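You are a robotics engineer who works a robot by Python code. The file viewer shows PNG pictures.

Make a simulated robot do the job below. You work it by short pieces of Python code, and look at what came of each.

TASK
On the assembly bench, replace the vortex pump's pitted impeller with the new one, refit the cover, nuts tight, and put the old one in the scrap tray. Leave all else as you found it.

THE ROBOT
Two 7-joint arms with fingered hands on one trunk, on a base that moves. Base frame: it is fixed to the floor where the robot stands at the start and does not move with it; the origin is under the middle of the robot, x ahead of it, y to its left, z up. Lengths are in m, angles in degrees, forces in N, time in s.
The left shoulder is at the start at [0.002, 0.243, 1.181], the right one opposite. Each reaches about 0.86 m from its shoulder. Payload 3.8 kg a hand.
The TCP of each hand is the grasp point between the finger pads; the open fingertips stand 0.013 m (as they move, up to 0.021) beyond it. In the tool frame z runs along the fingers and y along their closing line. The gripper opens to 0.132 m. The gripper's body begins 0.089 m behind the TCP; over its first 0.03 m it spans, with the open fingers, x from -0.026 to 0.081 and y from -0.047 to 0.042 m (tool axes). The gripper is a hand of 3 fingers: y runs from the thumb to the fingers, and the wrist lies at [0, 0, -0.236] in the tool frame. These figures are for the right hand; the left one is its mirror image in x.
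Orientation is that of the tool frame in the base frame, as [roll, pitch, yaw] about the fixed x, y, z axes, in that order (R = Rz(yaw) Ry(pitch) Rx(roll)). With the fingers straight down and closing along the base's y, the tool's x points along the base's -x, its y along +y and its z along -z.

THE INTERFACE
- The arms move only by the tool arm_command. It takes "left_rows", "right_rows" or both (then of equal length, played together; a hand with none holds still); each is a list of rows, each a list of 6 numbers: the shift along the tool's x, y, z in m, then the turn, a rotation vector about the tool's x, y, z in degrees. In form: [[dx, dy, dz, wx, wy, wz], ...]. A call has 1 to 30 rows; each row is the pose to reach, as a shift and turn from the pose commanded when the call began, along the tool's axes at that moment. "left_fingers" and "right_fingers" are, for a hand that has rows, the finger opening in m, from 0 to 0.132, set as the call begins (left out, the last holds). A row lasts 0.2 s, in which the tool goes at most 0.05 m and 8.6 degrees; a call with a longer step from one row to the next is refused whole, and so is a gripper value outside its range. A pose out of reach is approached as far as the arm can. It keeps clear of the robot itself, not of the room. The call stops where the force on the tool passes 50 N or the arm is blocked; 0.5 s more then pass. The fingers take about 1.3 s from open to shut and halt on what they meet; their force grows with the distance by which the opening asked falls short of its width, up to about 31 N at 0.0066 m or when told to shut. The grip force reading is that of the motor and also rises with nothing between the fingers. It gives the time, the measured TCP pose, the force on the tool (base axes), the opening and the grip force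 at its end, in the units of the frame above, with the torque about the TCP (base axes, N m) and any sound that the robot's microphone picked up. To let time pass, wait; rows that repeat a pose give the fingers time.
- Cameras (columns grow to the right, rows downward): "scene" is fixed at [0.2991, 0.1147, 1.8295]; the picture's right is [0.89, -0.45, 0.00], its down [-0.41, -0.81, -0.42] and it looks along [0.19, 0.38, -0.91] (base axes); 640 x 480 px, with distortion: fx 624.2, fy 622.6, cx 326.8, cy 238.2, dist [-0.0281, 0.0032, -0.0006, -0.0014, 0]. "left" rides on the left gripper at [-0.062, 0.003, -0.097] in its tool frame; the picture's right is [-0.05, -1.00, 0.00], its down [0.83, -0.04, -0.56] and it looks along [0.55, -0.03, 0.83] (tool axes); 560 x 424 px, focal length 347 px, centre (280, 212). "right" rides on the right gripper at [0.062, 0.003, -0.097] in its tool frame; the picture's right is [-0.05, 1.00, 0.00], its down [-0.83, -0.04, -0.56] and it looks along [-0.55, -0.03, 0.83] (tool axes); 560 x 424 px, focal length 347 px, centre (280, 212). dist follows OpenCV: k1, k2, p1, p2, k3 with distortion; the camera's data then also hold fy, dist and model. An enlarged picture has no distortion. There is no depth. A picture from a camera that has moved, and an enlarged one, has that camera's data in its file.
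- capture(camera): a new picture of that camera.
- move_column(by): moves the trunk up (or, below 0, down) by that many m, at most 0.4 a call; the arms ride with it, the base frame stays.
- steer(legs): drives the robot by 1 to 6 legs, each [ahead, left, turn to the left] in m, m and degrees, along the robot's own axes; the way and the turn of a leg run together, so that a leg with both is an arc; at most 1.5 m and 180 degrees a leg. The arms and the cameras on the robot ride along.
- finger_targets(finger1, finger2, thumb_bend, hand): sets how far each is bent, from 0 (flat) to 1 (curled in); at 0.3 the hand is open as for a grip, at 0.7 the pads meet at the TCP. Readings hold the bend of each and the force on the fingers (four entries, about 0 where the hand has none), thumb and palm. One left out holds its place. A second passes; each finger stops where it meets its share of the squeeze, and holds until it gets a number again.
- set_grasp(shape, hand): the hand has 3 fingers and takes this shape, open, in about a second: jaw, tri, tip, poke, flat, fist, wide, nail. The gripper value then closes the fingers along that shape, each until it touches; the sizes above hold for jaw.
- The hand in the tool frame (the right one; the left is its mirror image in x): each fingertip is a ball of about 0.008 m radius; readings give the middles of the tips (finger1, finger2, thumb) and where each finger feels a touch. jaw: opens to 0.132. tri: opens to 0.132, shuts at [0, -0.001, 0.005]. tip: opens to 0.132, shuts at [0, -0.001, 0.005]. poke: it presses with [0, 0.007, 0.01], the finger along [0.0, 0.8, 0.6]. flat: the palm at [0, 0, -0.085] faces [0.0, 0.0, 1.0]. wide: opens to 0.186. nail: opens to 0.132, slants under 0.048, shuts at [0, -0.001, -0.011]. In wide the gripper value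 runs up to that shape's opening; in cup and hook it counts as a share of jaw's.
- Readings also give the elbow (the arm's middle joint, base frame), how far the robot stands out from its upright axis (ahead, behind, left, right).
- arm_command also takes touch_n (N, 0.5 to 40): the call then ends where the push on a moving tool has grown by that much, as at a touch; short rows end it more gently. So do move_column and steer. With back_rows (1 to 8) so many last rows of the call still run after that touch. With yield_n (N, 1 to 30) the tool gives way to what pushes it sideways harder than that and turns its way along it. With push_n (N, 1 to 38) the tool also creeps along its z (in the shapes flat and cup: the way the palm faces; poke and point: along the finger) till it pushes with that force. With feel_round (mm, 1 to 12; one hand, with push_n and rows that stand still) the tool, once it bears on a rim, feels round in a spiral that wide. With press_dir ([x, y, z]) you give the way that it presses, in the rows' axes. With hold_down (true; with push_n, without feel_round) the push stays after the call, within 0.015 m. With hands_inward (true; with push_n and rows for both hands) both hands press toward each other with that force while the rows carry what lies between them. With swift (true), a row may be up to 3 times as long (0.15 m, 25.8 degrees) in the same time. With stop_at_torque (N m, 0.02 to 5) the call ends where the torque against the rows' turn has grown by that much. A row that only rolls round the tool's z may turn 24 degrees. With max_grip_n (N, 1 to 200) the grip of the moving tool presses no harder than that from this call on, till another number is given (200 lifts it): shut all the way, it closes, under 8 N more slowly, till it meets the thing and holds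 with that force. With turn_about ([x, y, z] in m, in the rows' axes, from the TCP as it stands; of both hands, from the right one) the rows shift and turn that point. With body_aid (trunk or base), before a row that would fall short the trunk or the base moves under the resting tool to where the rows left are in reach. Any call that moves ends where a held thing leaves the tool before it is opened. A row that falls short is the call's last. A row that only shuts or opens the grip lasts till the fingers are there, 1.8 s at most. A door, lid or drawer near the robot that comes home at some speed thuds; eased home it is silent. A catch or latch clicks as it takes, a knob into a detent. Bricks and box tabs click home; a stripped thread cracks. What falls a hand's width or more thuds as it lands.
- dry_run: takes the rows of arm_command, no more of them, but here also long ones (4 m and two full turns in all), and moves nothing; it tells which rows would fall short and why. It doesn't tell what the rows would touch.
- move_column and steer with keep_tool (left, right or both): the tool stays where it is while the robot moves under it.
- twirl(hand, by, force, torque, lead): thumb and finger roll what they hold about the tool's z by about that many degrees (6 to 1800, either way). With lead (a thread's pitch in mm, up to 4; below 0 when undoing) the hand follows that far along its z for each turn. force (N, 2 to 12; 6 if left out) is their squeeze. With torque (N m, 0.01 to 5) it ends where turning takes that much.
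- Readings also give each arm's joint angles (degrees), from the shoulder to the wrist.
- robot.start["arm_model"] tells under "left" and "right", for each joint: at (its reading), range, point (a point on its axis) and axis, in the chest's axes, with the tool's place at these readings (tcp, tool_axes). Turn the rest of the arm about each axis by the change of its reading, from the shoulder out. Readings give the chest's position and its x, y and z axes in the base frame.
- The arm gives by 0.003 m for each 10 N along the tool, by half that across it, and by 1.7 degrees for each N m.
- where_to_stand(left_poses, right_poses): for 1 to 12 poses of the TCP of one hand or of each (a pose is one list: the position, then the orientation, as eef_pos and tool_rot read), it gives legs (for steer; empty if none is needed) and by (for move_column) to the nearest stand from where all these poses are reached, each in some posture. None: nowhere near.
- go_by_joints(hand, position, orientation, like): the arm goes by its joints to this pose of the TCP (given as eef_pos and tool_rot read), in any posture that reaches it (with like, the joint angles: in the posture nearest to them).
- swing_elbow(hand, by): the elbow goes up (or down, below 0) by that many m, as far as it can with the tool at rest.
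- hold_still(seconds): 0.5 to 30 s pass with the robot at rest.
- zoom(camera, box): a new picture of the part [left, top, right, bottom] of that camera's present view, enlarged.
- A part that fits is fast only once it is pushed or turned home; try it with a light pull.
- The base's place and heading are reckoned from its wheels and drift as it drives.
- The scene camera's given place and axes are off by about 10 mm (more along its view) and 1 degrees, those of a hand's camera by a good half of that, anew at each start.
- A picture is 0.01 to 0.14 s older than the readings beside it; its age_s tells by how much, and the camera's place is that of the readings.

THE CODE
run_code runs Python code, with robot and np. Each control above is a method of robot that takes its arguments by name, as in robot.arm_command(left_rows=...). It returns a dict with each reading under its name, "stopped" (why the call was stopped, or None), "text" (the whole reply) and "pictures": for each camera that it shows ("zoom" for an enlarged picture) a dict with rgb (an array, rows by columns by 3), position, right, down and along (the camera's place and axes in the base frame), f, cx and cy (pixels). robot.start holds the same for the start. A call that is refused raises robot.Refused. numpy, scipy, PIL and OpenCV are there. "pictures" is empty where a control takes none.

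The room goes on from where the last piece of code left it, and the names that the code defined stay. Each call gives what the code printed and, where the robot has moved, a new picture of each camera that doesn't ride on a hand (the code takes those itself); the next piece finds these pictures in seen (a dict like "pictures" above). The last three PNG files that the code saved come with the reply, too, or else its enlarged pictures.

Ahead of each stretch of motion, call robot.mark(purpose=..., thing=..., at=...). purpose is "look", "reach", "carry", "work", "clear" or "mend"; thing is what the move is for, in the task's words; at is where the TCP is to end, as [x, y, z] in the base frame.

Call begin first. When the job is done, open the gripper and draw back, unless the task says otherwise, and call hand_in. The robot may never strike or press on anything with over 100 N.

Request:
begin()

```text
The code runs in /workdir/runs/start0.
time: 0.0
left_eef_pos: [0.3492, 0.4897, 1.1151]
left_tool_rot: [-180.0, 0.0, -180.0]
left_wrist_force: [0.6, 0.8, 0.1]
left_ft_torque: [0.04, -0.02, 0.0]
left_grip_width: 0.1319
left_grasp_force: 0.1
left_shape: jaw
left_bend: [0.3, 0.3, 0.3]
left_finger forces: [0.0, 0.0, 0.1, 0.0, 0.0, 0.0]
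left_fingertips: [[-0.0118, 0.0746, 0.0048], [0.0119, 0.0743, 0.0049], [-0.0002, -0.0747, 0.0032]]
left_joint angles: [-0.1, 121.8, 8.9, 95.9, -58.6, 87.5, -80.3]
left_elbow: [0.0522, 0.5135, 1.3501]
right_eef_pos: [0.3693, 0.038, 1.1645]
right_tool_rot: [179.9, 0.1, 180.0]
right_wrist_force: [-0.2, 0.0, -0.9]
right_ft_torque: [-0.02, 0.03, 0.0]
right_grip_width: 0.1321
right_grasp_force: 0.1
right_shape: jaw
right_bend: [0.3, 0.3, 0.3]
right_finger forces: [0.1, 0.0, 0.0, 0.0, 0.0, 0.0]
right_fingertips: [[0.0129, 0.0744, 0.0046], [-0.0117, 0.0742, 0.0055], [-0.0007, -0.0755, 0.0032]]
right_joint angles: [112.1, 30.9, -60.0, 89.5, 108.4, -105.4, -2.5]
right_elbow: [0.3286, -0.245, 1.3113]
trunk travel left (down, up): [-0.482, 0.0]
robot x, y, heading: [-0.0014, -0.0017, 0.3]
stands out: [0.437, 0.28, 0.585, 0.317]
chest position: [-0.0172, -0.0, 1.1826]
chest axes: [[0.9927, 0.0, -0.121], [0.0, 1.0, 0.0], [0.121, 0.0, 0.9927]]
at 0 s; pictures: scene
```

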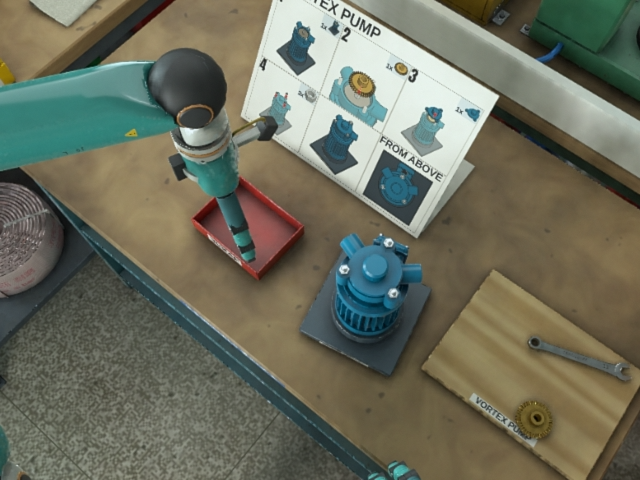

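```python
from PIL import Image
import numpy as np
def save(p,name): Image.fromarray(p['rgb']).save(name)
print(robot.start.keys())
z=robot.zoom(camera='scene',box=[240,0,500,240]); save(z['pictures']['zoom'],'z1.png')
z=robot.zoom(camera='scene',box=[290,220,440,380]); save(z['pictures']['zoom'],'z2.png')
z=robot.zoom(camera='scene',box=[420,270,640,480]); save(z['pictures']['zoom'],'z3.png')
print(z['text']); print({k:v for k,v in z['pictures']['zoom'].items() if k!='rgb'}, z['pictures']['zoom']['rgb'].shape)
```

```text
dict_keys(['stopped', 'text', 'time', 'left_eef_pos', 'left_tool_rot', 'left_wrist_force', 'left_ft_torque', 'left_grip_width', 'left_grasp_force', 'left_shape', 'left_bend', 'left_finger forces', 'left_fingertips', 'left_joint angles', 'left_elbow', 'right_eef_pos', 'right_tool_rot', 'right_wrist_force', 'right_ft_torque', 'right_grip_width', 'right_grasp_force', 'right_shape', 'right_bend', 'right_finger forces', 'right_fingertips', 'right_joint angles', 'right_elbow', 'trunk travel left (down, up)', 'robot x, y, heading', 'stands out', 'chest position', 'chest axes', 'pictures', 'arm_model'])
2.25 times; it has an f, cx and cy of its own
{'position': array([0.2991, 0.1147, 1.8295]), 'right': array([ 0.8911, -0.4538,  0.    ]), 'down': array([-0.4114, -0.8078, -0.4222]), 'along': array([ 0.1916,  0.3762, -0.9065]), 'f': 1401.4, 'cx': -101.4, 'cy': -71.9, 'age_s': 0.031} (480, 640, 3)
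at 0 s; pictures: z1.png, z2.png, z3.png
```

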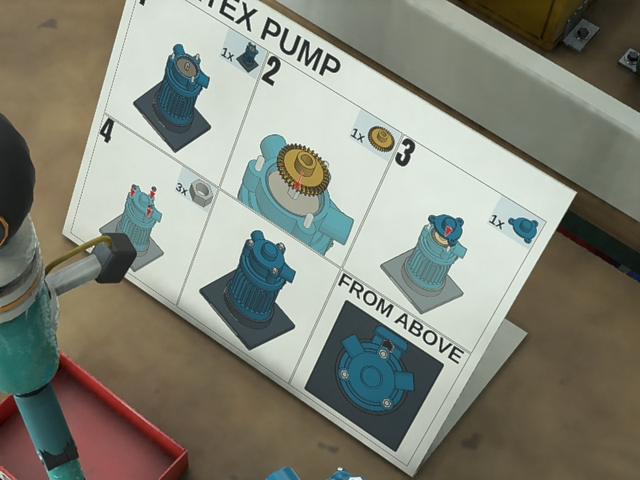

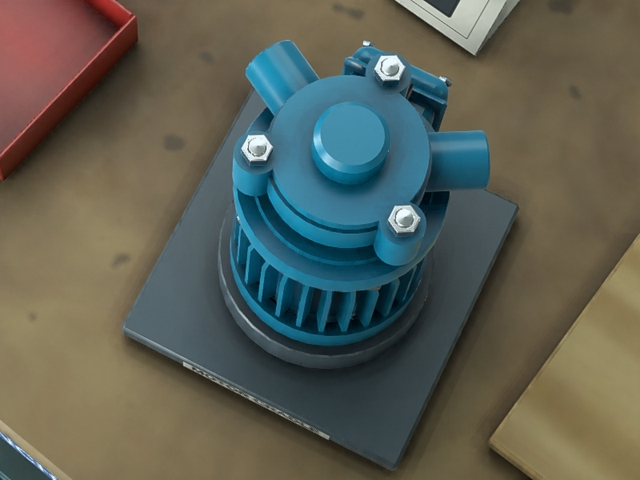

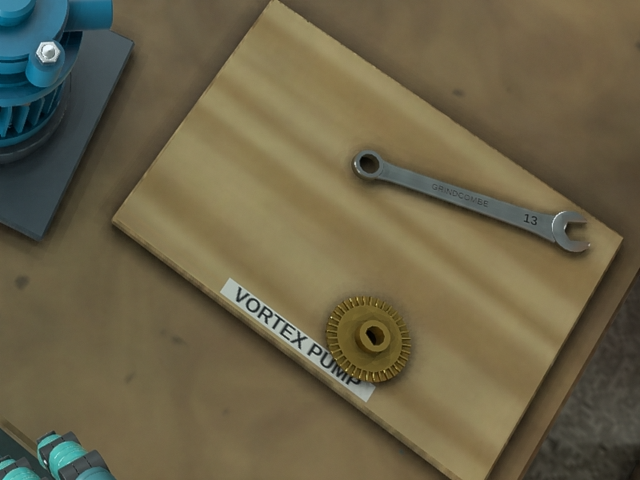

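```python
z=robot.zoom(camera='scene',box=[325,45,425,130]); save(z['pictures']['zoom'],'z1.png')
l=robot.capture(camera='left'); save(l['pictures']['left'],'l.png')
r=robot.capture(camera='right'); save(r['pictures']['right'],'r.png')
for k in (l['pictures']['left'],r['pictures']['right']): print({a:v for a,v in k.items() if a!='rgb'})
print(robot.start['arm_model'])
```

```text
{'position': array([0.4127, 0.4927, 1.2127]), 'right': array([ 5.200e-02, -9.986e-01, -4.000e-04]), 'down': array([-0.8298, -0.0435,  0.5565]), 'along': array([-0.5557, -0.0286, -0.8309]), 'f': 347.0, 'cx': 280.0, 'cy': 212.0, 'age_s': 0.027}
{'position': array([0.3074, 0.0426, 1.2602]), 'right': array([0.0539, 0.9986, 0.0012]), 'down': array([ 0.831 , -0.0455,  0.5546]), 'along': array([ 0.5538, -0.0289, -0.8322]), 'f': 347.0, 'cx': 280.0, 'cy': 212.0, 'age_s': 0.045}
{'left': {'at': [-0.08, 121.75, 8.89, 95.9, -58.59, 87.47, -80.32], 'range': [[-66.0, 170.0], [-23.0, 147.0], [-147.0, 147.0], [2.0, 144.0], [-164.0, 164.0], [-115.0, 115.0], [-172.0, 172.0]], 'point': [[0.02, 0.1739, 0.0], [0.02, 0.2429, 0.0], [0.02, 0.3251, 0.0509], [0.0493, 0.5147, 0.1735], [0.1459, 0.5234, 0.1966], [0.3449, 0.4895, 0.2118], [0.3515, 0.4895, 0.1572]], 'axis': [[0.0, -0.9553, -0.2955], [1.0, 0.0004, -0.0013], [-0.0004, -0.8503, -0.5262], [0.1532, 0.52, -0.8403], [-0.9829, 0.1679, -0.0753], [0.1668, 0.9858, 0.0203], [-0.121, 0.0001, 0.9926]], 'slides': [False, False, False, False, False, False, False], 'tcp': [0.3735, 0.4895, -0.0228], 'tool_axes': [[-0.9926, -0.0001, -0.121], [-0.0001, 1.0, -0.0001], [0.121, -0.0001, -0.9926]]}, 'right': {'at': [112.08, 30.92, -60.04, 89.55, 108.44, -105.43, -2.47], 'range': [[-66.0, 170.0], [-23.0, 147.0], [-147.0, 147.0], [2.0, 144.0], [-164.0, 164.0], [-115.0, 115.0], [-172.0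, 172.0]], 'point': [[0.02, -0.1739, 0.0], [0.0389, -0.2346, 0.0268], [0.126, -0.2461, 0.0673], [0.3292, -0.2445, 0.1698], [0.3568, -0.1565, 0.2079], [0.3588, 0.0383, 0.2626], [0.3655, 0.0384, 0.208]], 'axis': [[0.0, -0.9553, 0.2955], [0.3758, -0.2738, -0.8853], [0.9002, -0.1189, 0.419], [-0.4355, -0.2393, 0.8678], [0.0101, 0.9627, 0.2705], [0.9917, -0.0444, 0.121], [0.1211, 0.0012, -0.9926]], 'slides': [False, False, False, False, False, False, False], 'tcp': [0.3875, 0.0386, 0.028], 'tool_axes': [[-0.9926, 0.0013, -0.1211], [0.0012, 1.0, 0.0014], [0.1211, 0.0012, -0.9926]]}}
at 0 s; pictures: z1.png, l.png, r.png
```

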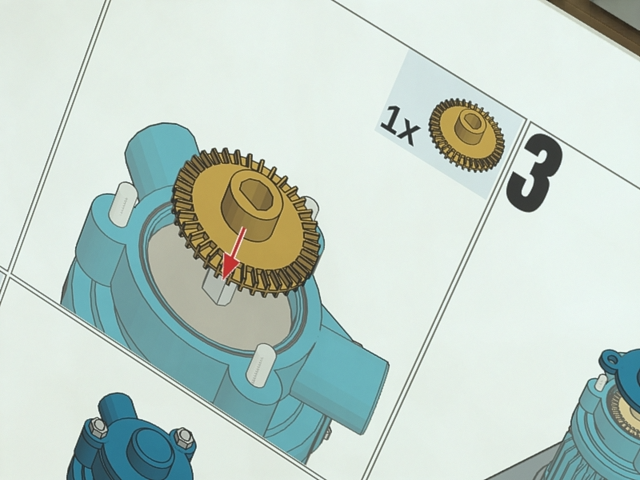

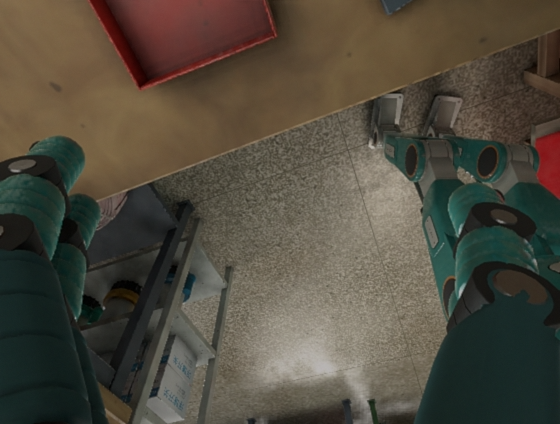

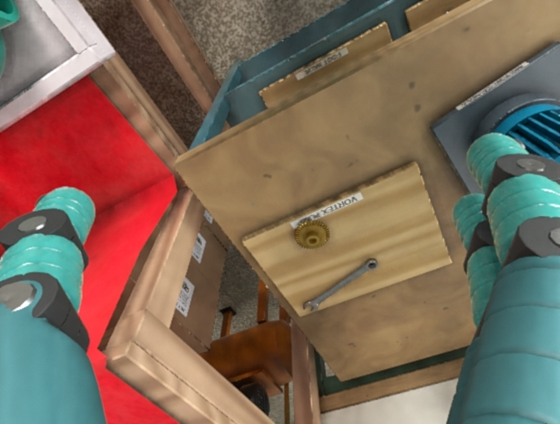

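```python
z=robot.zoom(camera='scene',box=[494,390,574,450]); save(z['pictures']['zoom'],'z1.png')
z=robot.zoom(camera='scene',box=[520,315,640,405]); save(z['pictures']['zoom'],'z2.png')
z=robot.zoom(camera='scene',box=[325,228,431,308]); save(z['pictures']['zoom'],'z3.png')
```

```text
at 0 s; pictures: z1.png, z2.png, z3.png
```

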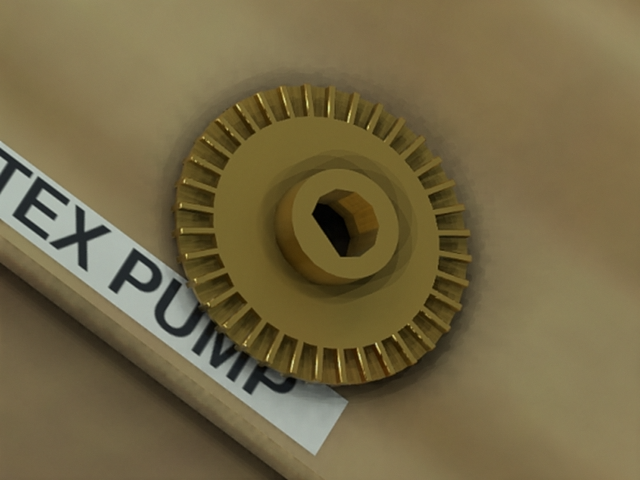

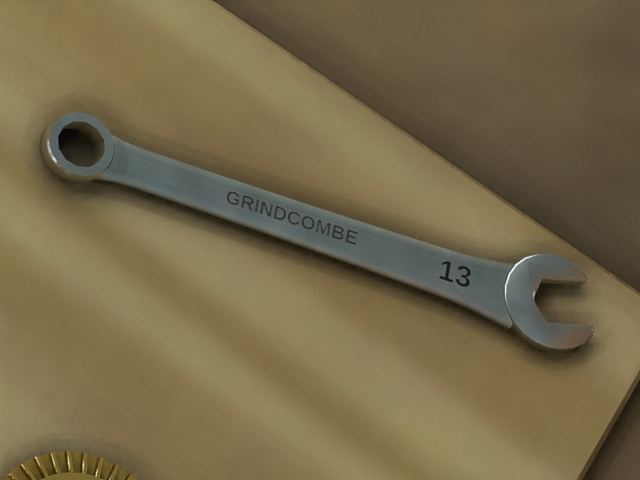

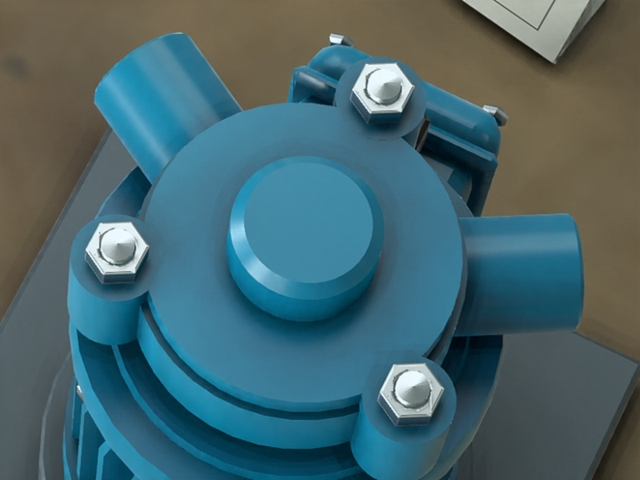

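```python
import cv2, pickle
def cam(p): return {k:(np.array(v) if k in('position','right','down','along') else v) for k,v in p.items() if k!='rgb'}
def ray(p,u,v):
    if 'dist' in p and p.get('dist') is not None:
        K=np.array([[p['f'],0,p['cx']],[0,p.get('fy',p['f']),p['cy']],[0,0,1]])
        x,y=cv2.undistortPoints(np.array([[[u,v]]],float),K,np.array(p['dist'],float))[0,0]
    else: x,y=(u-p['cx'])/p['f'],(v-p['cy'])/p['f']
    d=np.array(p['along'])+x*np.array(p['right'])+y*np.array(p['down'])
    return np.array(p['position']),d/np.linalg.norm(d)
def onz(p,u,v,z):
    o,d=ray(p,u,v); return o+d*(z-o[2])/d[2]
def tri(*obs):
    A=np.zeros((3,3));b=np.zeros(3);rs=[ray(*o) for o in obs]
    for o,d in rs:
        M=np.eye(3)-np.outer(d,d);A+=M;b+=M@o
    X=np.linalg.solve(A,b)
    return X,[np.linalg.norm((np.eye(3)-np.outer(d,d))@(X-o)) for o,d in rs]
def proj(p,X):
    d=np.array(X)-p['position']; z=d@p['along']; x=d@p['right']/z; y=d@p['down']/z
    return np.array([p['cx']+p['f']*x,p['cy']+p.get('fy',p['f'])*y])
def Z(c,box,name):
    p=robot.zoom(camera=c,box=box)['pictures']['zoom']; save(p,name); return p
np.set_printoptions(precision=4,suppress=True)
sc0=robot.capture(camera='scene')['pictures']['scene']; print(cam(sc0))
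r0=robot.capture(camera='right')['pictures']['right']
l0=robot.capture(camera='left')['pictures']['left']
zr=Z('right',[230,150,470,330],'z1.png'); print(cam(zr))
zs=Z('scene',[400,260,640,440],'z2.png'); print(cam(zs))
zr2=Z('right',[400,40,560,160],'z3.png')
```

```text
{'position': array([0.2991, 0.1147, 1.8295]), 'right': array([ 0.8911, -0.4538,  0.    ]), 'down': array([-0.4114, -0.8078, -0.4222]), 'along': array([ 0.1916,  0.3762, -0.9065]), 'f': 624.2, 'cx': 326.8, 'cy': 238.2, 'fy': 622.6, 'dist': array([-0.0281,  0.0032, -0.0006, -0.0014,  0.    ]), 'model': 'radial', 'age_s': 0.031}
{'position': array([0.3074, 0.0426, 1.2602]), 'right': array([0.0539, 0.9986, 0.0012]), 'down': array([ 0.831 , -0.0455,  0.5546]), 'along': array([ 0.5538, -0.0289, -0.8322]), 'f': 809.6, 'cx': 116.7, 'cy': 146.7, 'age_s': 0.045}
{'position': array([0.2991, 0.1147, 1.8295]), 'right': array([ 0.8911, -0.4538,  0.    ]), 'down': array([-0.4114, -0.8078, -0.4222]), 'along': array([ 0.1916,  0.3762, -0.9065]), 'f': 1637.2, 'cx': -192.3, 'cy': -57.5, 'age_s': 0.031}
at 0 s; pictures: z1.png, z2.png, z3.png
```

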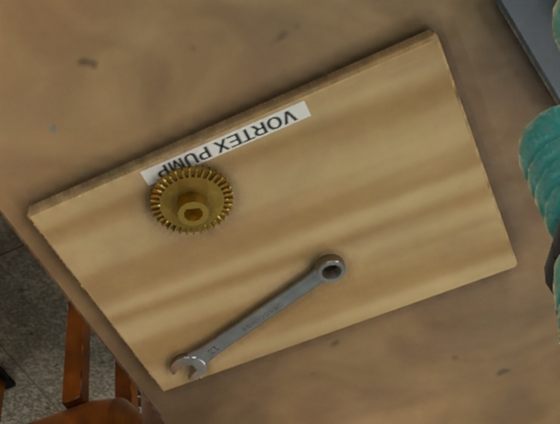

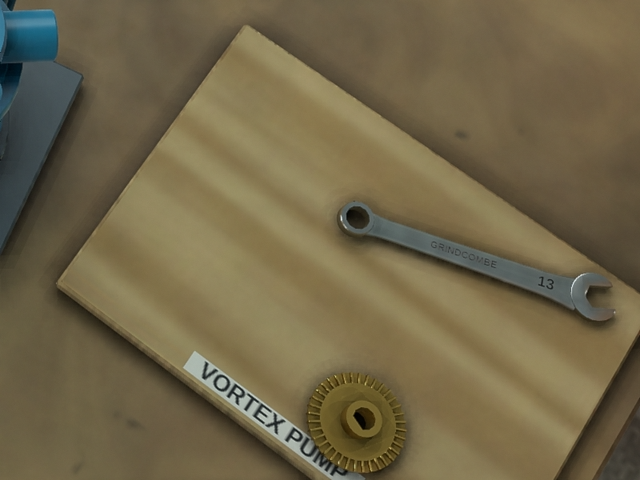

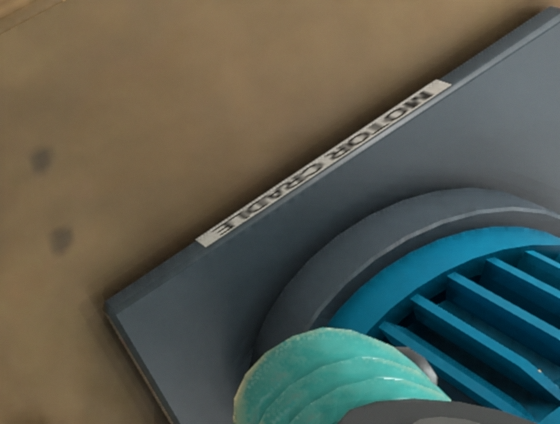

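```python
pairs={'board far-left':((246,25),(516,265)),'board near-left':((57,286),(437,35)),'ring':((357,216),(332,270)),'imp hub':((364,418),(193,213)),'label left top':((195,352),(310,116)),'spot':((460,134),(504,372))}
for k,(a,b) in pairs.items():
    print(k,tri((zs,*a),(zr,*b)))
zp=Z('scene',[290,220,440,380],'z2.png')
print('cradle corner',tri((zp,395,466),(zr2,110,315)))
zl=Z('left',[80,0,300,120],'z1.png')
zt=Z('scene',[180,170,320,290],'z3.png')
```

```text
board far-left (array([0.78  , 0.3585, 0.7497]), [np.float64(0.006862662209171645), np.float64(0.006862662209171717)])
board near-left (array([0.5684, 0.2617, 0.7361]), [np.float64(0.006214742519535499), np.float64(0.0062147425195356225)])
ring (array([0.7626, 0.203 , 0.7656]), [np.float64(0.009477594138004876), np.float64(0.009477594138005013)])
imp hub (array([0.6817, 0.0907, 0.7866]), [np.float64(0.011468887604996382), np.float64(0.011468887604996396)])
label left top (array([0.6242, 0.1778, 0.7472]), [np.float64(0.009568166358854545), np.float64(0.009568166358854659)])
spot (array([0.7453, 0.2378, 0.9219]), [np.float64(0.03715697658510311), np.float64(0.03715697658510321)])
cradle corner (array([0.5159, 0.2797, 0.7199]), [np.float64(0.005230570933051166), np.float64(0.0052305709330512625)])
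at 0 s; pictures: z2.png, z1.png, z3.png
```

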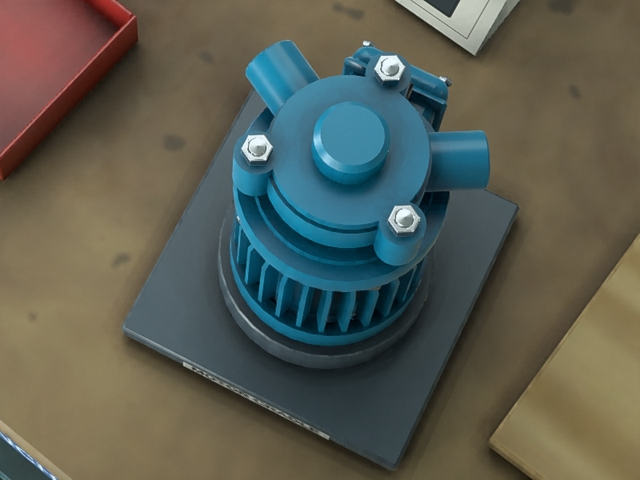

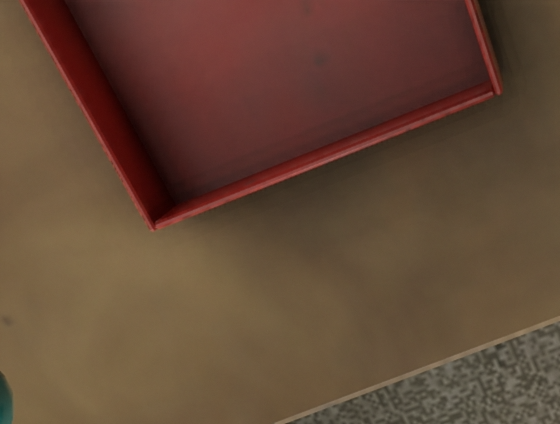

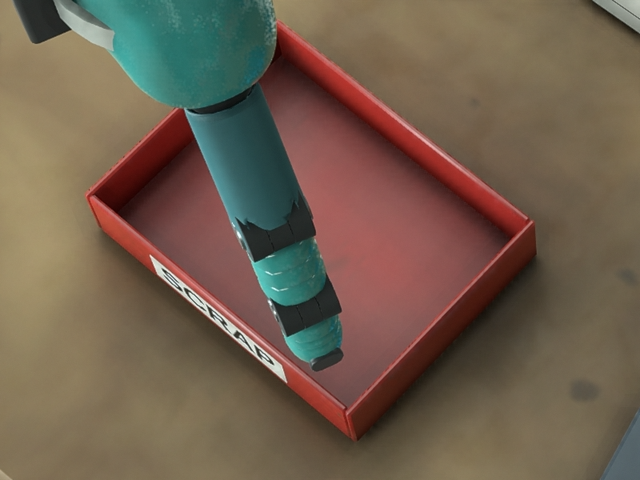

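```python
print(tri((zt,90,195),(zl,155,225)),tri((zt,348,408),(zl,498,92)))
zn=Z('scene',[325,228,431,308],'z3.png')
for z in (0.9,0.93,0.96,0.99):
    n=[onz(zn,*q,z) for q in ((117,249),(383,90),(411,391))]
    print(z,n,[np.linalg.norm(n[i]-n[i-1]) for i in range(3)], 'nut corner-corner',np.linalg.norm(onz(zn,85,251,z)-onz(zn,150,247,z)),np.linalg.norm(onz(zn,378,394,z)-onz(zn,444,389,z)))
for z in (0.73,0.75,0.77):
    print(z,[onz(zp,*q,z) for q in ((124,328),(395,466),(518,205))], onz(zs,357,216,z), onz(zs,598,297,z), onz(zs,364,418,z+0.02))
```

```text
(array([0.3182, 0.6242, 0.8949]), [np.float64(0.012815085668959883), np.float64(0.012815085668959898)]) (array([0.3716, 0.4958, 0.9006]), [np.float64(0.0033438810019118764), np.float64(0.003343881001911925)])
0.9 [array([0.4951, 0.4382, 0.9   ]), array([0.5818, 0.4467, 0.9   ]), array([0.5455, 0.3672, 0.9   ])] [np.float64(0.08708133190748678), np.float64(0.08712835230145388), np.float64(0.08742445962629766)] nut corner-corner 0.017508927018489332 0.017541415155221465
0.93 [array([0.4888, 0.4278, 0.93  ]), array([0.5727, 0.436 , 0.93  ]), array([0.5376, 0.359 , 0.93  ])] [np.float64(0.08427074561676637), np.float64(0.0843162484079159), np.float64(0.08460279874540588)] nut corner-corner 0.016943819099656875 0.016975258668232088
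0.96 [array([0.4825, 0.4173, 0.96  ]), array([0.5636, 0.4253, 0.96  ]), array([0.5296, 0.3509, 0.96  ])] [np.float64(0.08146015932604601), np.float64(0.08150414451437793), np.float64(0.08178113786451408)] nut corner-corner 0.0163787111808246 0.01640910218124261
0.99 [array([0.4761, 0.4069, 0.99  ]), array([0.5545, 0.4146, 0.99  ]), array([0.5217, 0.3427, 0.99  ])] [np.float64(0.07864957303532563), np.float64(0.07869204062083969), np.float64(0.07895947698362225)] nut corner-corner 0.015813603261992184 0.01584294569425325
0.73 [array([0.4038, 0.4295, 0.73  ]), array([0.5096, 0.2812, 0.73  ]), array([0.659, 0.389, 0.73 ])] [0.7738 0.2149 0.73  ] [0.886  0.0951 0.73  ] [0.6924 0.1015 0.75  ]
0.75 [array([0.4019, 0.4238, 0.75  ]), array([0.5058, 0.2782, 0.75  ]), array([0.6525, 0.384 , 0.75  ])] [0.7652 0.213  0.75  ] [0.8753 0.0955 0.75  ] [0.6851 0.1017 0.77  ]
0.77 [array([0.4  , 0.418, 0.77 ]), array([0.5019, 0.2751, 0.77  ]), array([0.6459, 0.379 , 0.77  ])] [0.7566 0.2112 0.77  ] [0.8646 0.0958 0.77  ] [0.6778 0.102  0.79  ]
at 0 s; pictures: z3.png
```

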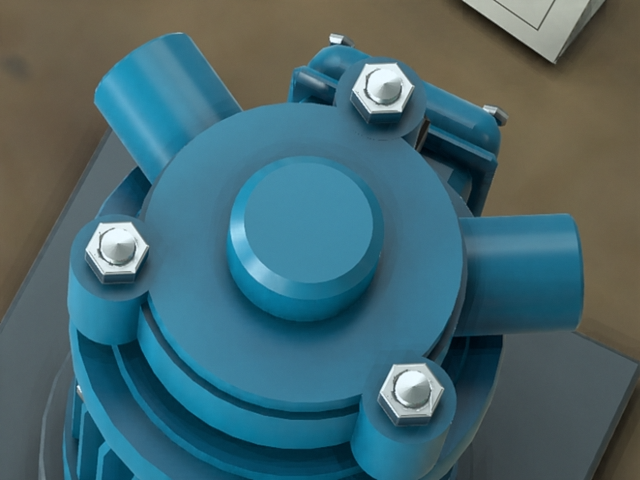

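```python
from scipy.spatial.transform import Rotation as Rot
def Rm(rpy): return Rot.from_euler('xyz',rpy,degrees=True).as_matrix()
S=robot.start
from PIL import ImageDraw
def overlay(p,pts,name,r=3,col=(255,0,0)):
    im=Image.fromarray(p['rgb']).copy(); d=ImageDraw.Draw(im)
    for X in pts:
        u,v=proj(p,X); d.ellipse([u-r,v-r,u+r,v+r],outline=col)
    im.save(name)
tips={h:[np.array(S[h+'_eef_pos'])+Rm(S[h+'_tool_rot'])@np.array(t) for t in S[h+'_fingertips']] for h in('left','right')}
za=Z('scene',[200,200,306,280],'z1.png'); overlay(za,tips['left'],'z1.png')
zb=Z('scene',[340,400,446,480],'z2.png'); overlay(zb,tips['right'],'z2.png')
print([proj(za,t) for t in tips['left']],[proj(zb,t) for t in tips['right']])
zc=Z('scene',[130,90,290,210],'z3.png'); overlay(zc,tips['left']+[l0['position']],'z3.png')
```

```text
[array([  94.3068, -152.0899]), array([  -3.9558, -108.9548]), array([319.9715, 420.7295])] [array([237.3797, 597.6802]), array([364.8617, 527.3638]), array([ 792.4961, 1502.6288])]
at 0 s; pictures: z1.png, z2.png, z3.png
```

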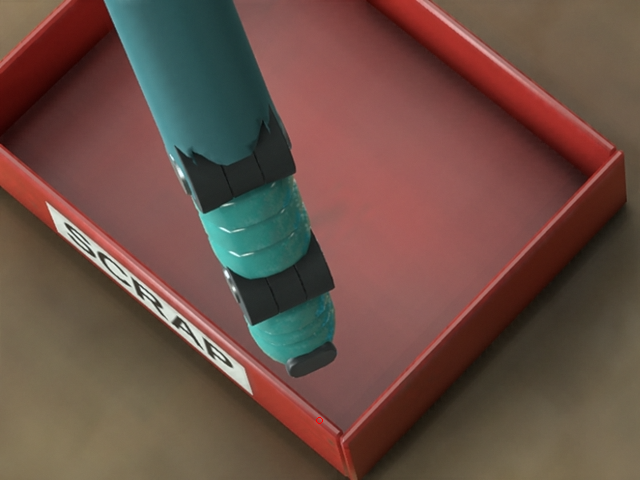

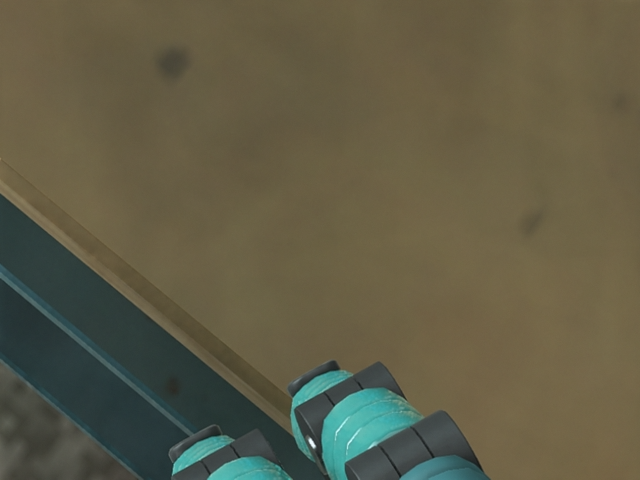

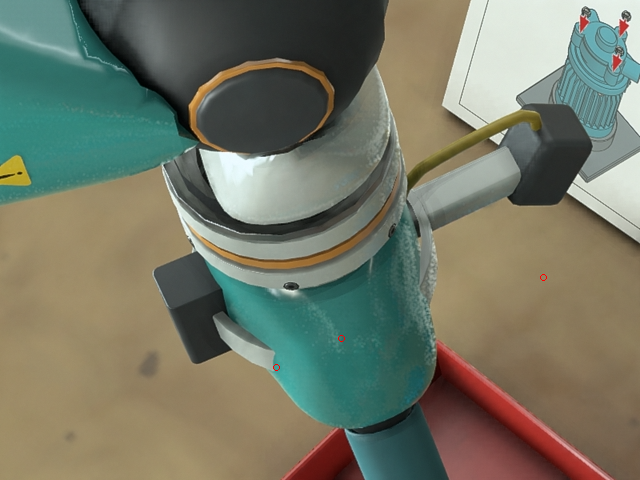

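```python
from scipy.optimize import least_squares
def adj(p,c):
    q=dict(p); M=np.array([p['right'],p['down'],p['along']]).T
    M2=M@Rot.from_rotvec(c[3:]).as_matrix()
    q['position']=p['position']+M@c[:3]; q['right'],q['down'],q['along']=M2.T
    return q
obs=[]
def ob(c,p,name,u,v,s=1.0): obs.append((c,cam(p),name,np.array([u,v],float),s))
for k,(a,b) in pairs.items():
    if k=='spot': continue
    ob('s',zs,k,*a,2); ob('r',zr,k,*b,2)
ob('s',zp,'cr',395,466,3); ob('r',zr2,'cr',110,315,3)
ob('s',zt,'t1',90,195,3); ob('l',zl,'t1',155,225,3); ob('s',zt,'t2',348,408,3); ob('l',zl,'t2',498,92,3)
ob('s',zp,'cl',124,328,3); ob('l',l0,'cl',389,13,1.5); ob('r',zr2,'cl',553,12,5)
known={'lt':tips['left'][2],'r1':tips['right'][0],'r2':tips['right'][1]}
ob('s',za,'lt',300,328,12); ob('s',zb,'r1',205,472,12); ob('s',zb,'r2',324,408,12)
ob('s',zb,'sp1',172,62,5); ob('r',zr2,'sp1',40,160,3); ob('s',zb,'sp2',531,222,8); 
names=sorted({o[2] for o in obs}-set(known)-{'sp2','sp1'})
obs=[o for o in obs if o[2] not in('sp1','sp2')]
def res(x):
    C={'s':x[0:6],'l':x[6:12],'r':x[12:18]}; P=dict(known); P.update({n:x[18+3*i:21+3*i] for i,n in enumerate(names)})
    r=[C['s']/np.array([.008,.008,.015,.0175,.0175,.0175]),C['l']/np.array([.004,.004,.006,.008,.008,.008]),C['r']/np.array([.004,.004,.006,.008,.008,.008])]
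    for c,p,n,uv,s in obs: r.append((proj(adj(p,C[c]),P[n])-uv)/s)
    r.append([(P['board far-left'][2]-P['board near-left'][2])/.001,(P['label left top'][2]-P['board near-left'][2])/.001,(P['t1'][2]-P['t2'][2])/.001,(P['cl'][2]-P['cr'][2])/.001,(P['cl'][2]-P['board near-left'][2])/.006,(P['t1'][2]-P['cl'][2]-0.02)/.012])
    return np.concatenate(r)
x0=np.concatenate([np.zeros(18)]+[[0.6,0.3,0.8]]*len(names))
sol=least_squares(res,x0); print(sol.cost,sol.x[:18].reshape(3,6))
cov=np.linalg.inv(sol.jac.T@sol.jac); sd=np.sqrt(np.diag(cov))
for i,n in enumerate(names): print(n,sol.x[18+3*i:21+3*i],sd[18+3*i:21+3*i])
CS=sol.x[:6]
for z in (0.98,1.0,1.02,1.04):
    a=adj(zn,CS)
    n=[onz(a,*q,z) for q in ((117,249),(383,90),(411,391))]
    print(z,n,[np.linalg.norm(n[i]-n[i-1]) for i in range(3)], 'nut corner-corner',np.linalg.norm(onz(a,85,251,z)-onz(a,150,247,z)))
```

```text
4.859821895620738 [[ 0.001   0.0035 -0.0032 -0.0216  0.0044 -0.0064]
 [-0.0023 -0.0001 -0.002   0.0003 -0.0027 -0.0035]
 [-0.0016  0.0001 -0.003  -0.0013  0.      0.0057]]
board far-left [0.7457 0.3254 0.7973] [0.0062 0.004  0.0084]
board near-left [0.5431 0.2314 0.7975] [0.0041 0.003  0.0083]
cl [0.3906 0.3811 0.7952] [0.0031 0.0033 0.0073]
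cr [0.4915 0.2444 0.7952] [0.0035 0.0029 0.0074]
imp hub [0.6642 0.0762 0.8144] [0.0062 0.0033 0.0099]
label left top [0.599  0.1564 0.7976] [0.0047 0.003  0.0084]
ring [0.7365 0.1824 0.8018] [0.0069 0.0035 0.0097]
t1 [0.3062 0.6439 0.8237] [0.0034 0.0059 0.0084]
t2 [0.3665 0.4989 0.8238] [0.003  0.004  0.0084]
0.98 [array([0.4715, 0.3856, 0.98  ]), array([0.5501, 0.3935, 0.98  ]), array([0.5179, 0.3217, 0.98  ])] [np.float64(0.07898917292702798), np.float64(0.07894737070631538), np.float64(0.07873236932348539)] nut corner-corner 0.015901711950518475
1.0 [array([0.4675, 0.3792, 1.    ]), array([0.5442, 0.3868, 1.    ]), array([0.5127, 0.3167, 1.    ])] [np.float64(0.07713267116606476), np.float64(0.07709185143312229), np.float64(0.07688190328013422)] nut corner-corner 0.015527970143324975
1.02 [array([0.4634, 0.3727, 1.02  ]), array([0.5382, 0.3802, 1.02  ]), array([0.5075, 0.3117, 1.02  ])] [np.float64(0.07527616940510155), np.float64(0.07523633215992911), np.float64(0.07503143723678321)] nut corner-corner 0.01515422833613147
1.04 [array([0.4593, 0.3662, 1.04  ]), array([0.5323, 0.3735, 1.04  ]), array([0.5024, 0.3068, 1.04  ])] [np.float64(0.07341966764413842), np.float64(0.07338081288673598), np.float64(0.07318097119343216)] nut corner-corner 0.014780486528938023
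at 0 s; pictures: none, as the robot has not moved
```

```python
def projd(p,X):
    X=np.asarray(X,float); d=X-p['position']; z=d@p['along']; x=d@p['right']/z; y=d@p['down']/z
    if p.get('dist') is not None:
        k1,k2,p1,p2,k3=p['dist']; r2=x*x+y*y; g=1+k1*r2+k2*r2*r2
        x,y=x*g+2*p1*x*y+p2*(r2+2*x*x), y*g+p1*(r2+2*y*y)+2*p2*x*y
    return p['cx']+p['f']*x,p['cy']+p.get('fy',p['f'])*y
def topview(p,c,half,z,name,n=800,grid=0.1,pts=()):
    # up = +x, left = +y
    a=np.linspace(half,-half,n); X,Y=np.meshgrid(c[0]+a,c[1]+a,indexing='ij')
    u,v=projd(p,np.stack([X,Y,np.full_like(X,z)],-1))
    im=Image.fromarray(cv2.remap(p['rgb'],u.astype('f4'),v.astype('f4'),cv2.INTER_CUBIC)); d=ImageDraw.Draw(im)
    s=(n-1)/(2*half)
    if grid:
        for g in np.arange(np.ceil((c[0]-half)/grid),(c[0]+half)/grid):
            r=(c[0]+half-g*grid)*s; d.line([0,r,n,r],fill=(255,255,0),width=1); d.text((2,r),'x%.3f'%(g*grid),fill=(255,255,0))
        for g in np.arange(np.ceil((c[1]-half)/grid),(c[1]+half)/grid):
            r=(c[1]+half-g*grid)*s; d.line([r,0,r,n],fill=(255,255,0),width=1); d.text((r+2,2),'y%.3f'%(g*grid),fill=(255,255,0))
    for q in pts:
        uu,vv=(c[1]+half-q[1])*s,(c[0]+half-q[0])*s; d.ellipse([uu-3,vv-3,uu+3,vv+3],outline=(255,0,0))
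    if name: im.save(name)
    return np.array(im)
topview(adj(sc0,CS),(0.5,0.35),0.55,0.79,'z1.png',n=900)
topview(adj(r0,sol.x[12:18]),(0.5,0.1),0.55,0.79,'z2.png',n=900)
topview(adj(l0,sol.x[6:12]),(0.2,0.4),0.55,0.79,'z3.png',n=900);
```

```text
at 0 s; pictures: z1.png, z2.png, z3.png
```

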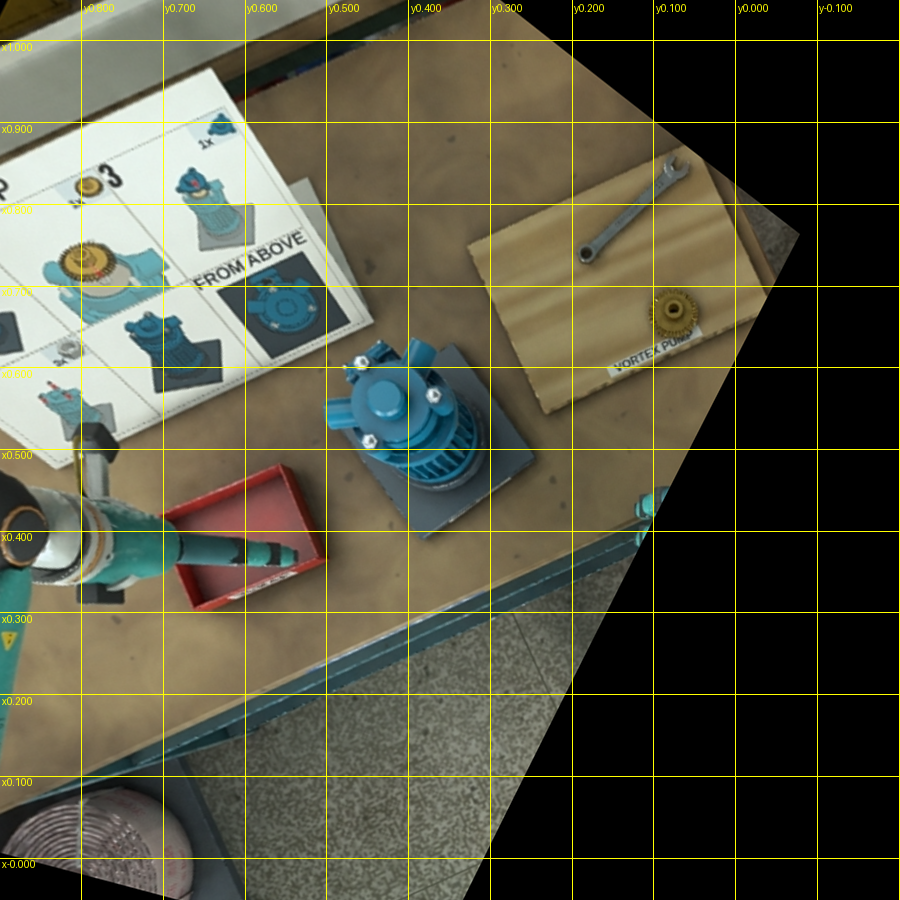

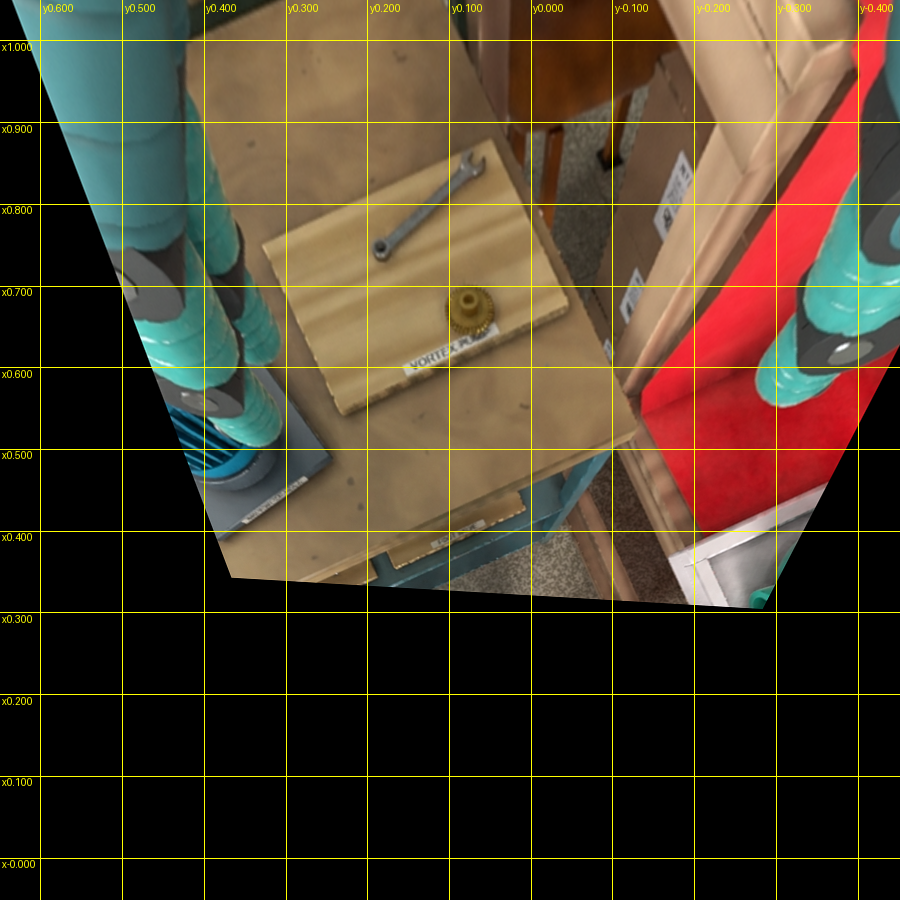

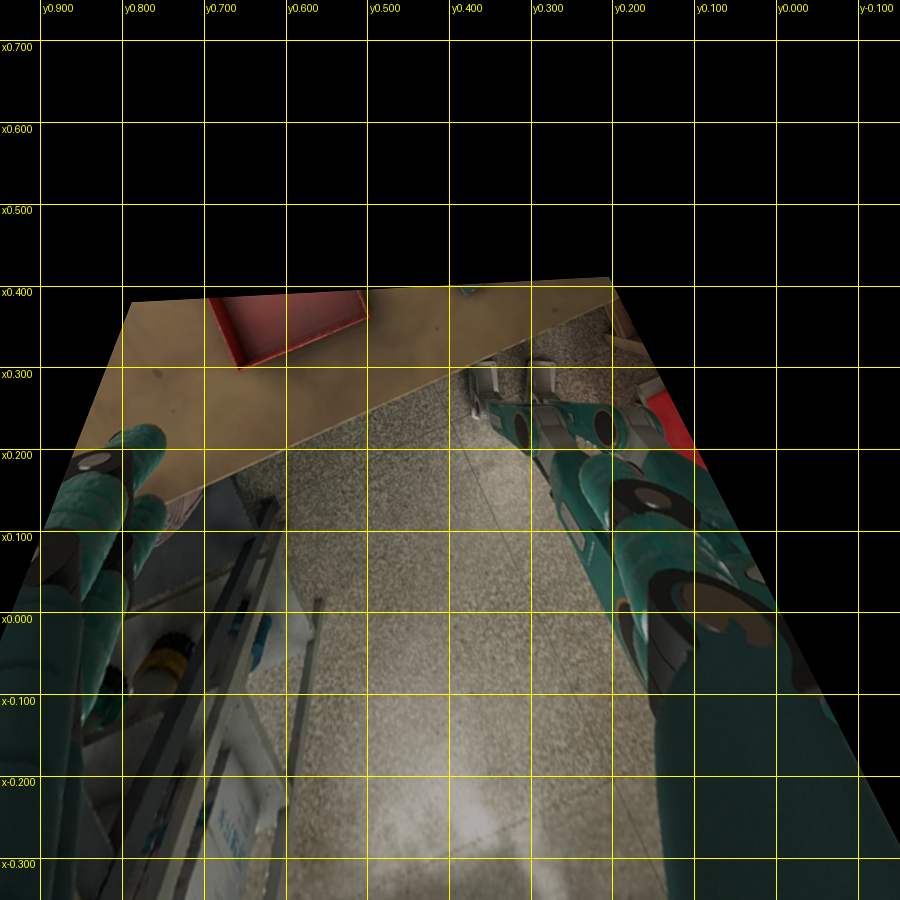

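```python
AM=S['arm_model']
def fk(h,q,chest=None,full=False):
    m=AM[h]; R=np.eye(3); t=np.zeros(3); pts=[]
    for i in range(7):
        a=np.array(m['axis'][i]); a=a/np.linalg.norm(a); p=np.array(m['point'][i])
        pts.append(R@p+t)
        Ri=Rot.from_rotvec(a*np.radians(q[i]-m['at'][i])).as_matrix()
        t=t+R@(p-Ri@p); R=R@Ri
    P=R@np.array(m['tcp'])+t; Rt=R@np.array(m['tool_axes']).T
    if chest is not None:
        c,C=chest; P=c+C@P; Rt=C@Rt; pts=[c+C@p for p in pts]
    return (P,Rt,pts) if full else (P,Rt)
def chest_of(r): return np.array(r['chest position']),np.array(r['chest axes']).T
ch0=chest_of(S)
for h in('left','right'):
    P,Rt,pts=fk(h,S[h+'_joint angles'],ch0,True); print(P,S[h+'_eef_pos'],Rot.from_matrix(Rt).as_euler('xyz',degrees=True),pts[3],S[h+'_elbow'])
def ik(h,P,R,q0,chest,w=0.02):
    rg=np.array(AM[h]['range'],float); q0=np.clip(np.array(q0,float),rg[:,0]+1,rg[:,1]-1)
    def f(q):
        p,r=fk(h,q,chest)
        return np.concatenate([(p-P)*1000,Rot.from_matrix(r@R.T).as_rotvec()*300,w*(q-q0)])
    s=least_squares(f,q0,bounds=(rg[:,0],rg[:,1])); return s.x,np.linalg.norm(s.fun[:6])
def chest_at(x,y,hd,ch=ch0):
    Rz=Rot.from_euler('z',hd,degrees=True).as_matrix(); return np.array([x,y,0])+Rz@ch[0],Rz@ch[1]
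def Rd(yaw): return Rm([180,0,yaw])
print(robot.where_to_stand(right_poses=[[0.795,0.12,0.80,180,0,-46],[0.46,0.27,0.98,180,0,-140]],left_poses=[[0.513,0.367,0.98,180,0,-156],[0.664,0.076,0.81,180,0,180],[0.39,0.6,0.82,180,0,-156]])['text'])
print(robot.where_to_stand(right_poses=[[0.795,0.12,0.80,180,0,-46]])['text'])
for d in (0.15,0.2,0.23):
  ch=chest_at(d*np.cos(np.radians(24)),d*np.sin(np.radians(24)),24)
  for yaw in (-46,134):
    for q0 in (S['right_joint angles'],[60,30,-40,60,100,-80,100],[60,30,-40,60,100,-80,-100],[60,30,-40,60,-80,80,0]):
        q,e=ik('right',np.array([0.795,0.12,0.80]),Rd(yaw),q0,ch); print(d,yaw,q.round(),round(e,1))
```

```text
[0.3507 0.4896 1.1149] [0.3492, 0.4897, 1.1151] [ 179.9408   -0.0378 -179.9798] [0.0528 0.5145 1.3491] [0.0522, 0.5135, 1.3501]
[0.3711 0.039  1.1639] [0.3693, 0.038, 1.1645] [179.8521   0.0525 179.934 ] [ 0.3301 -0.2444  1.3114] [0.3286, -0.245, 1.3113]
legs: None
by: None
legs: [[0.075, 0.075, 0.0], [0.0, 0.0, 60.0]]
by: -0.1
0.15 -46 [  80.   32.  -82.   43.   90.  -71. -172.] 20.1
0.15 -46 [ 78.  20. -57.  19.  71. -78. 172.] 0.0
0.15 -46 [  80.   32.  -82.   43.   90.  -71. -172.] 20.1
0.15 -46 [  79.   21.  -62.   19. -104.   78.   -8.] 0.1
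0.15 134 [ 81.  22. -77.  20.  91. -75.  -7.] 0.1
0.15 134 [ 79.  21. -64.  20.  78. -77.  -7.] 0.1
0.15 134 [ 79.  21. -59.  19.  73. -78.  -8.] 0.0
0.15 134 [  80.   32.  -82.   43.  -90.   71. -172.] 20.1
0.2 -46 [  77.   39.  -79.   57.   88.  -73. -166.] 0.0
0.2 -46 [  56.   14.   -4.   56.   19. -103.  172.] 0.0
0.2 -46 [  71.   37.  -64.   57.   75.  -81. -168.] 0.0
0.2 -46 [  69.   36.  -59.   57. -109.   83.   12.] 0.0
0.2 134 [ 76.  39. -77.  57.  86. -74.  13.] 0.0
0.2 134 [ 71.  37. -65.  57.  76. -80.  12.] 0.0
0.2 134 [ 65.  33. -48.  57.  62. -88.   9.] 0.0
0.2 134 [  72.   38.  -68.   57. -102.   79. -167.] 0.0
0.23 -46 [  76.   45.  -81.   69.   86.  -72. -159.] 0.0
0.23 -46 [  50.   12.   -2.   68.   15. -109.  172.] 0.0
0.23 -46 [  67.   42.  -63.   69.   74.  -81. -161.] 0.0
0.23 -46 [  65.   40.  -57.   69. -111.   85.   18.] 0.0
0.23 134 [ 74.  44. -77.  69.  84. -74.  20.] 0.0
0.23 134 [ 68.  42. -64.  69.  75. -81.  19.] 0.0
0.23 134 [ 59.  35. -43.  69.  58. -92.  14.] 0.0
0.23 134 [  70.   43.  -68.   69. -103.   79. -161.] 0.0
at 0 s; pictures: scene
```

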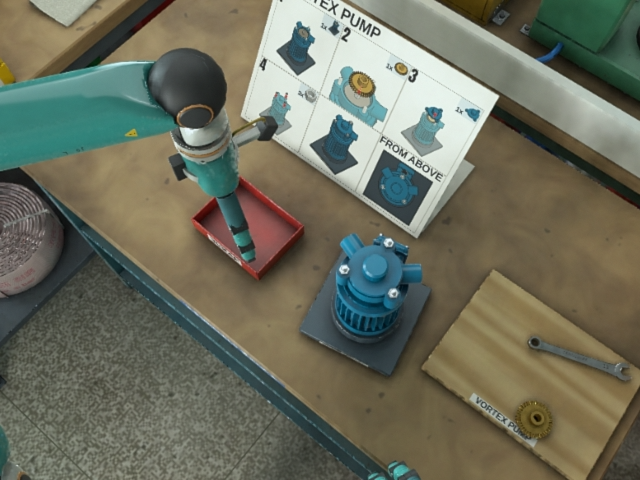

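```python
zz=Z('left',[350,70,560,330],'z1.png')
zz2=Z('right',[180,0,480,170],'z2.png')
zz3=Z('scene',[0,170,420,480],'z3.png')
def ony(p,u,v,y):
    o,d=ray(p,u,v); return o+d*(y-o[1])/d[1]
print(onz(l0,395,97,0.02),onz(l0,447,100,0.02),onz(l0,385,148,0.02))
for q in((405,150),(405,140),(440,150),(440,230)): print(q,ony(l0,*q,0.1),ony(l0,*q,0.14))
```

```text
[0.1033 0.0873 0.02  ] [ 0.1025 -0.0916  0.02  ] [-0.0816  0.0804  0.02  ]
(405, 150) [0.0116 0.1    0.2525] [0.0524 0.14   0.3503]
(405, 140) [0.035  0.1    0.2327] [0.0735 0.14   0.3326]
(440, 150) [0.0998 0.1    0.4534] [0.1317 0.14   0.5308]
(440, 230) [-0.0467  0.1     0.5715] [0.0001 0.14   0.6368]
at 0 s; pictures: z1.png, z2.png, z3.png
```

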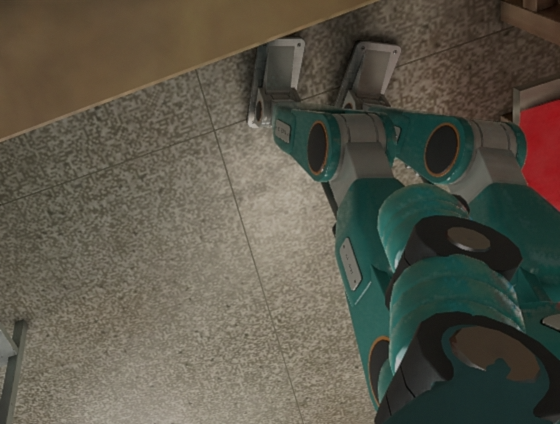

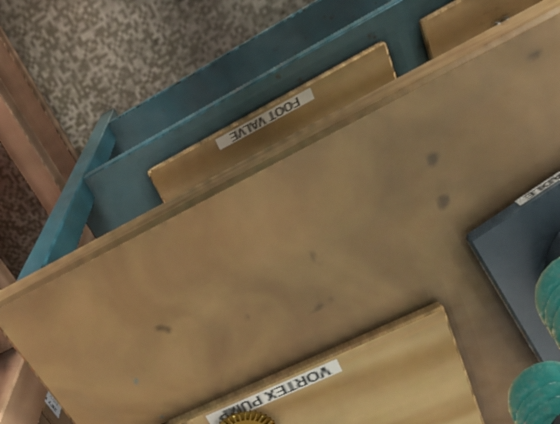

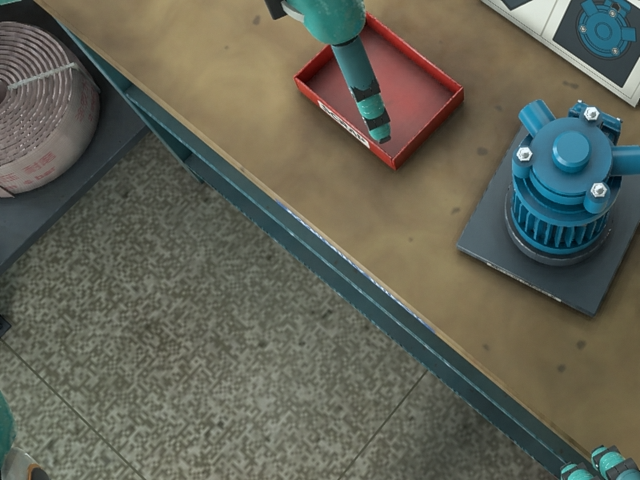

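```python
zA=Z('right',[0,0,280,212],'z1.png')
zB=Z('left',[470,20,560,230],'z2.png')
zC=Z('right',[0,150,360,424],'z3.png')
for z in (0.0,0.3,0.5,0.79): print(z,onz(r0,115,55,z),onz(r0,178,175,z),onz(l0,535,130,z))
```

```text
0.0 [ 0.4844 -0.5192  0.    ] [ 0.9425 -0.4062  0.    ] [ 0.0078 -0.4548  0.    ]
0.3 [ 0.4422 -0.3855  0.3   ] [ 0.7913 -0.2994  0.3   ] [ 0.108  -0.2204  0.3   ]
0.5 [ 0.4142 -0.2963  0.5   ] [ 0.6905 -0.2282  0.5   ] [ 0.1748 -0.0641  0.5   ]
0.79 [ 0.3734 -0.167   0.79  ] [ 0.5443 -0.1249  0.79  ] [0.2716 0.1624 0.79  ]
at 0 s; pictures: z1.png, z2.png, z3.png
```

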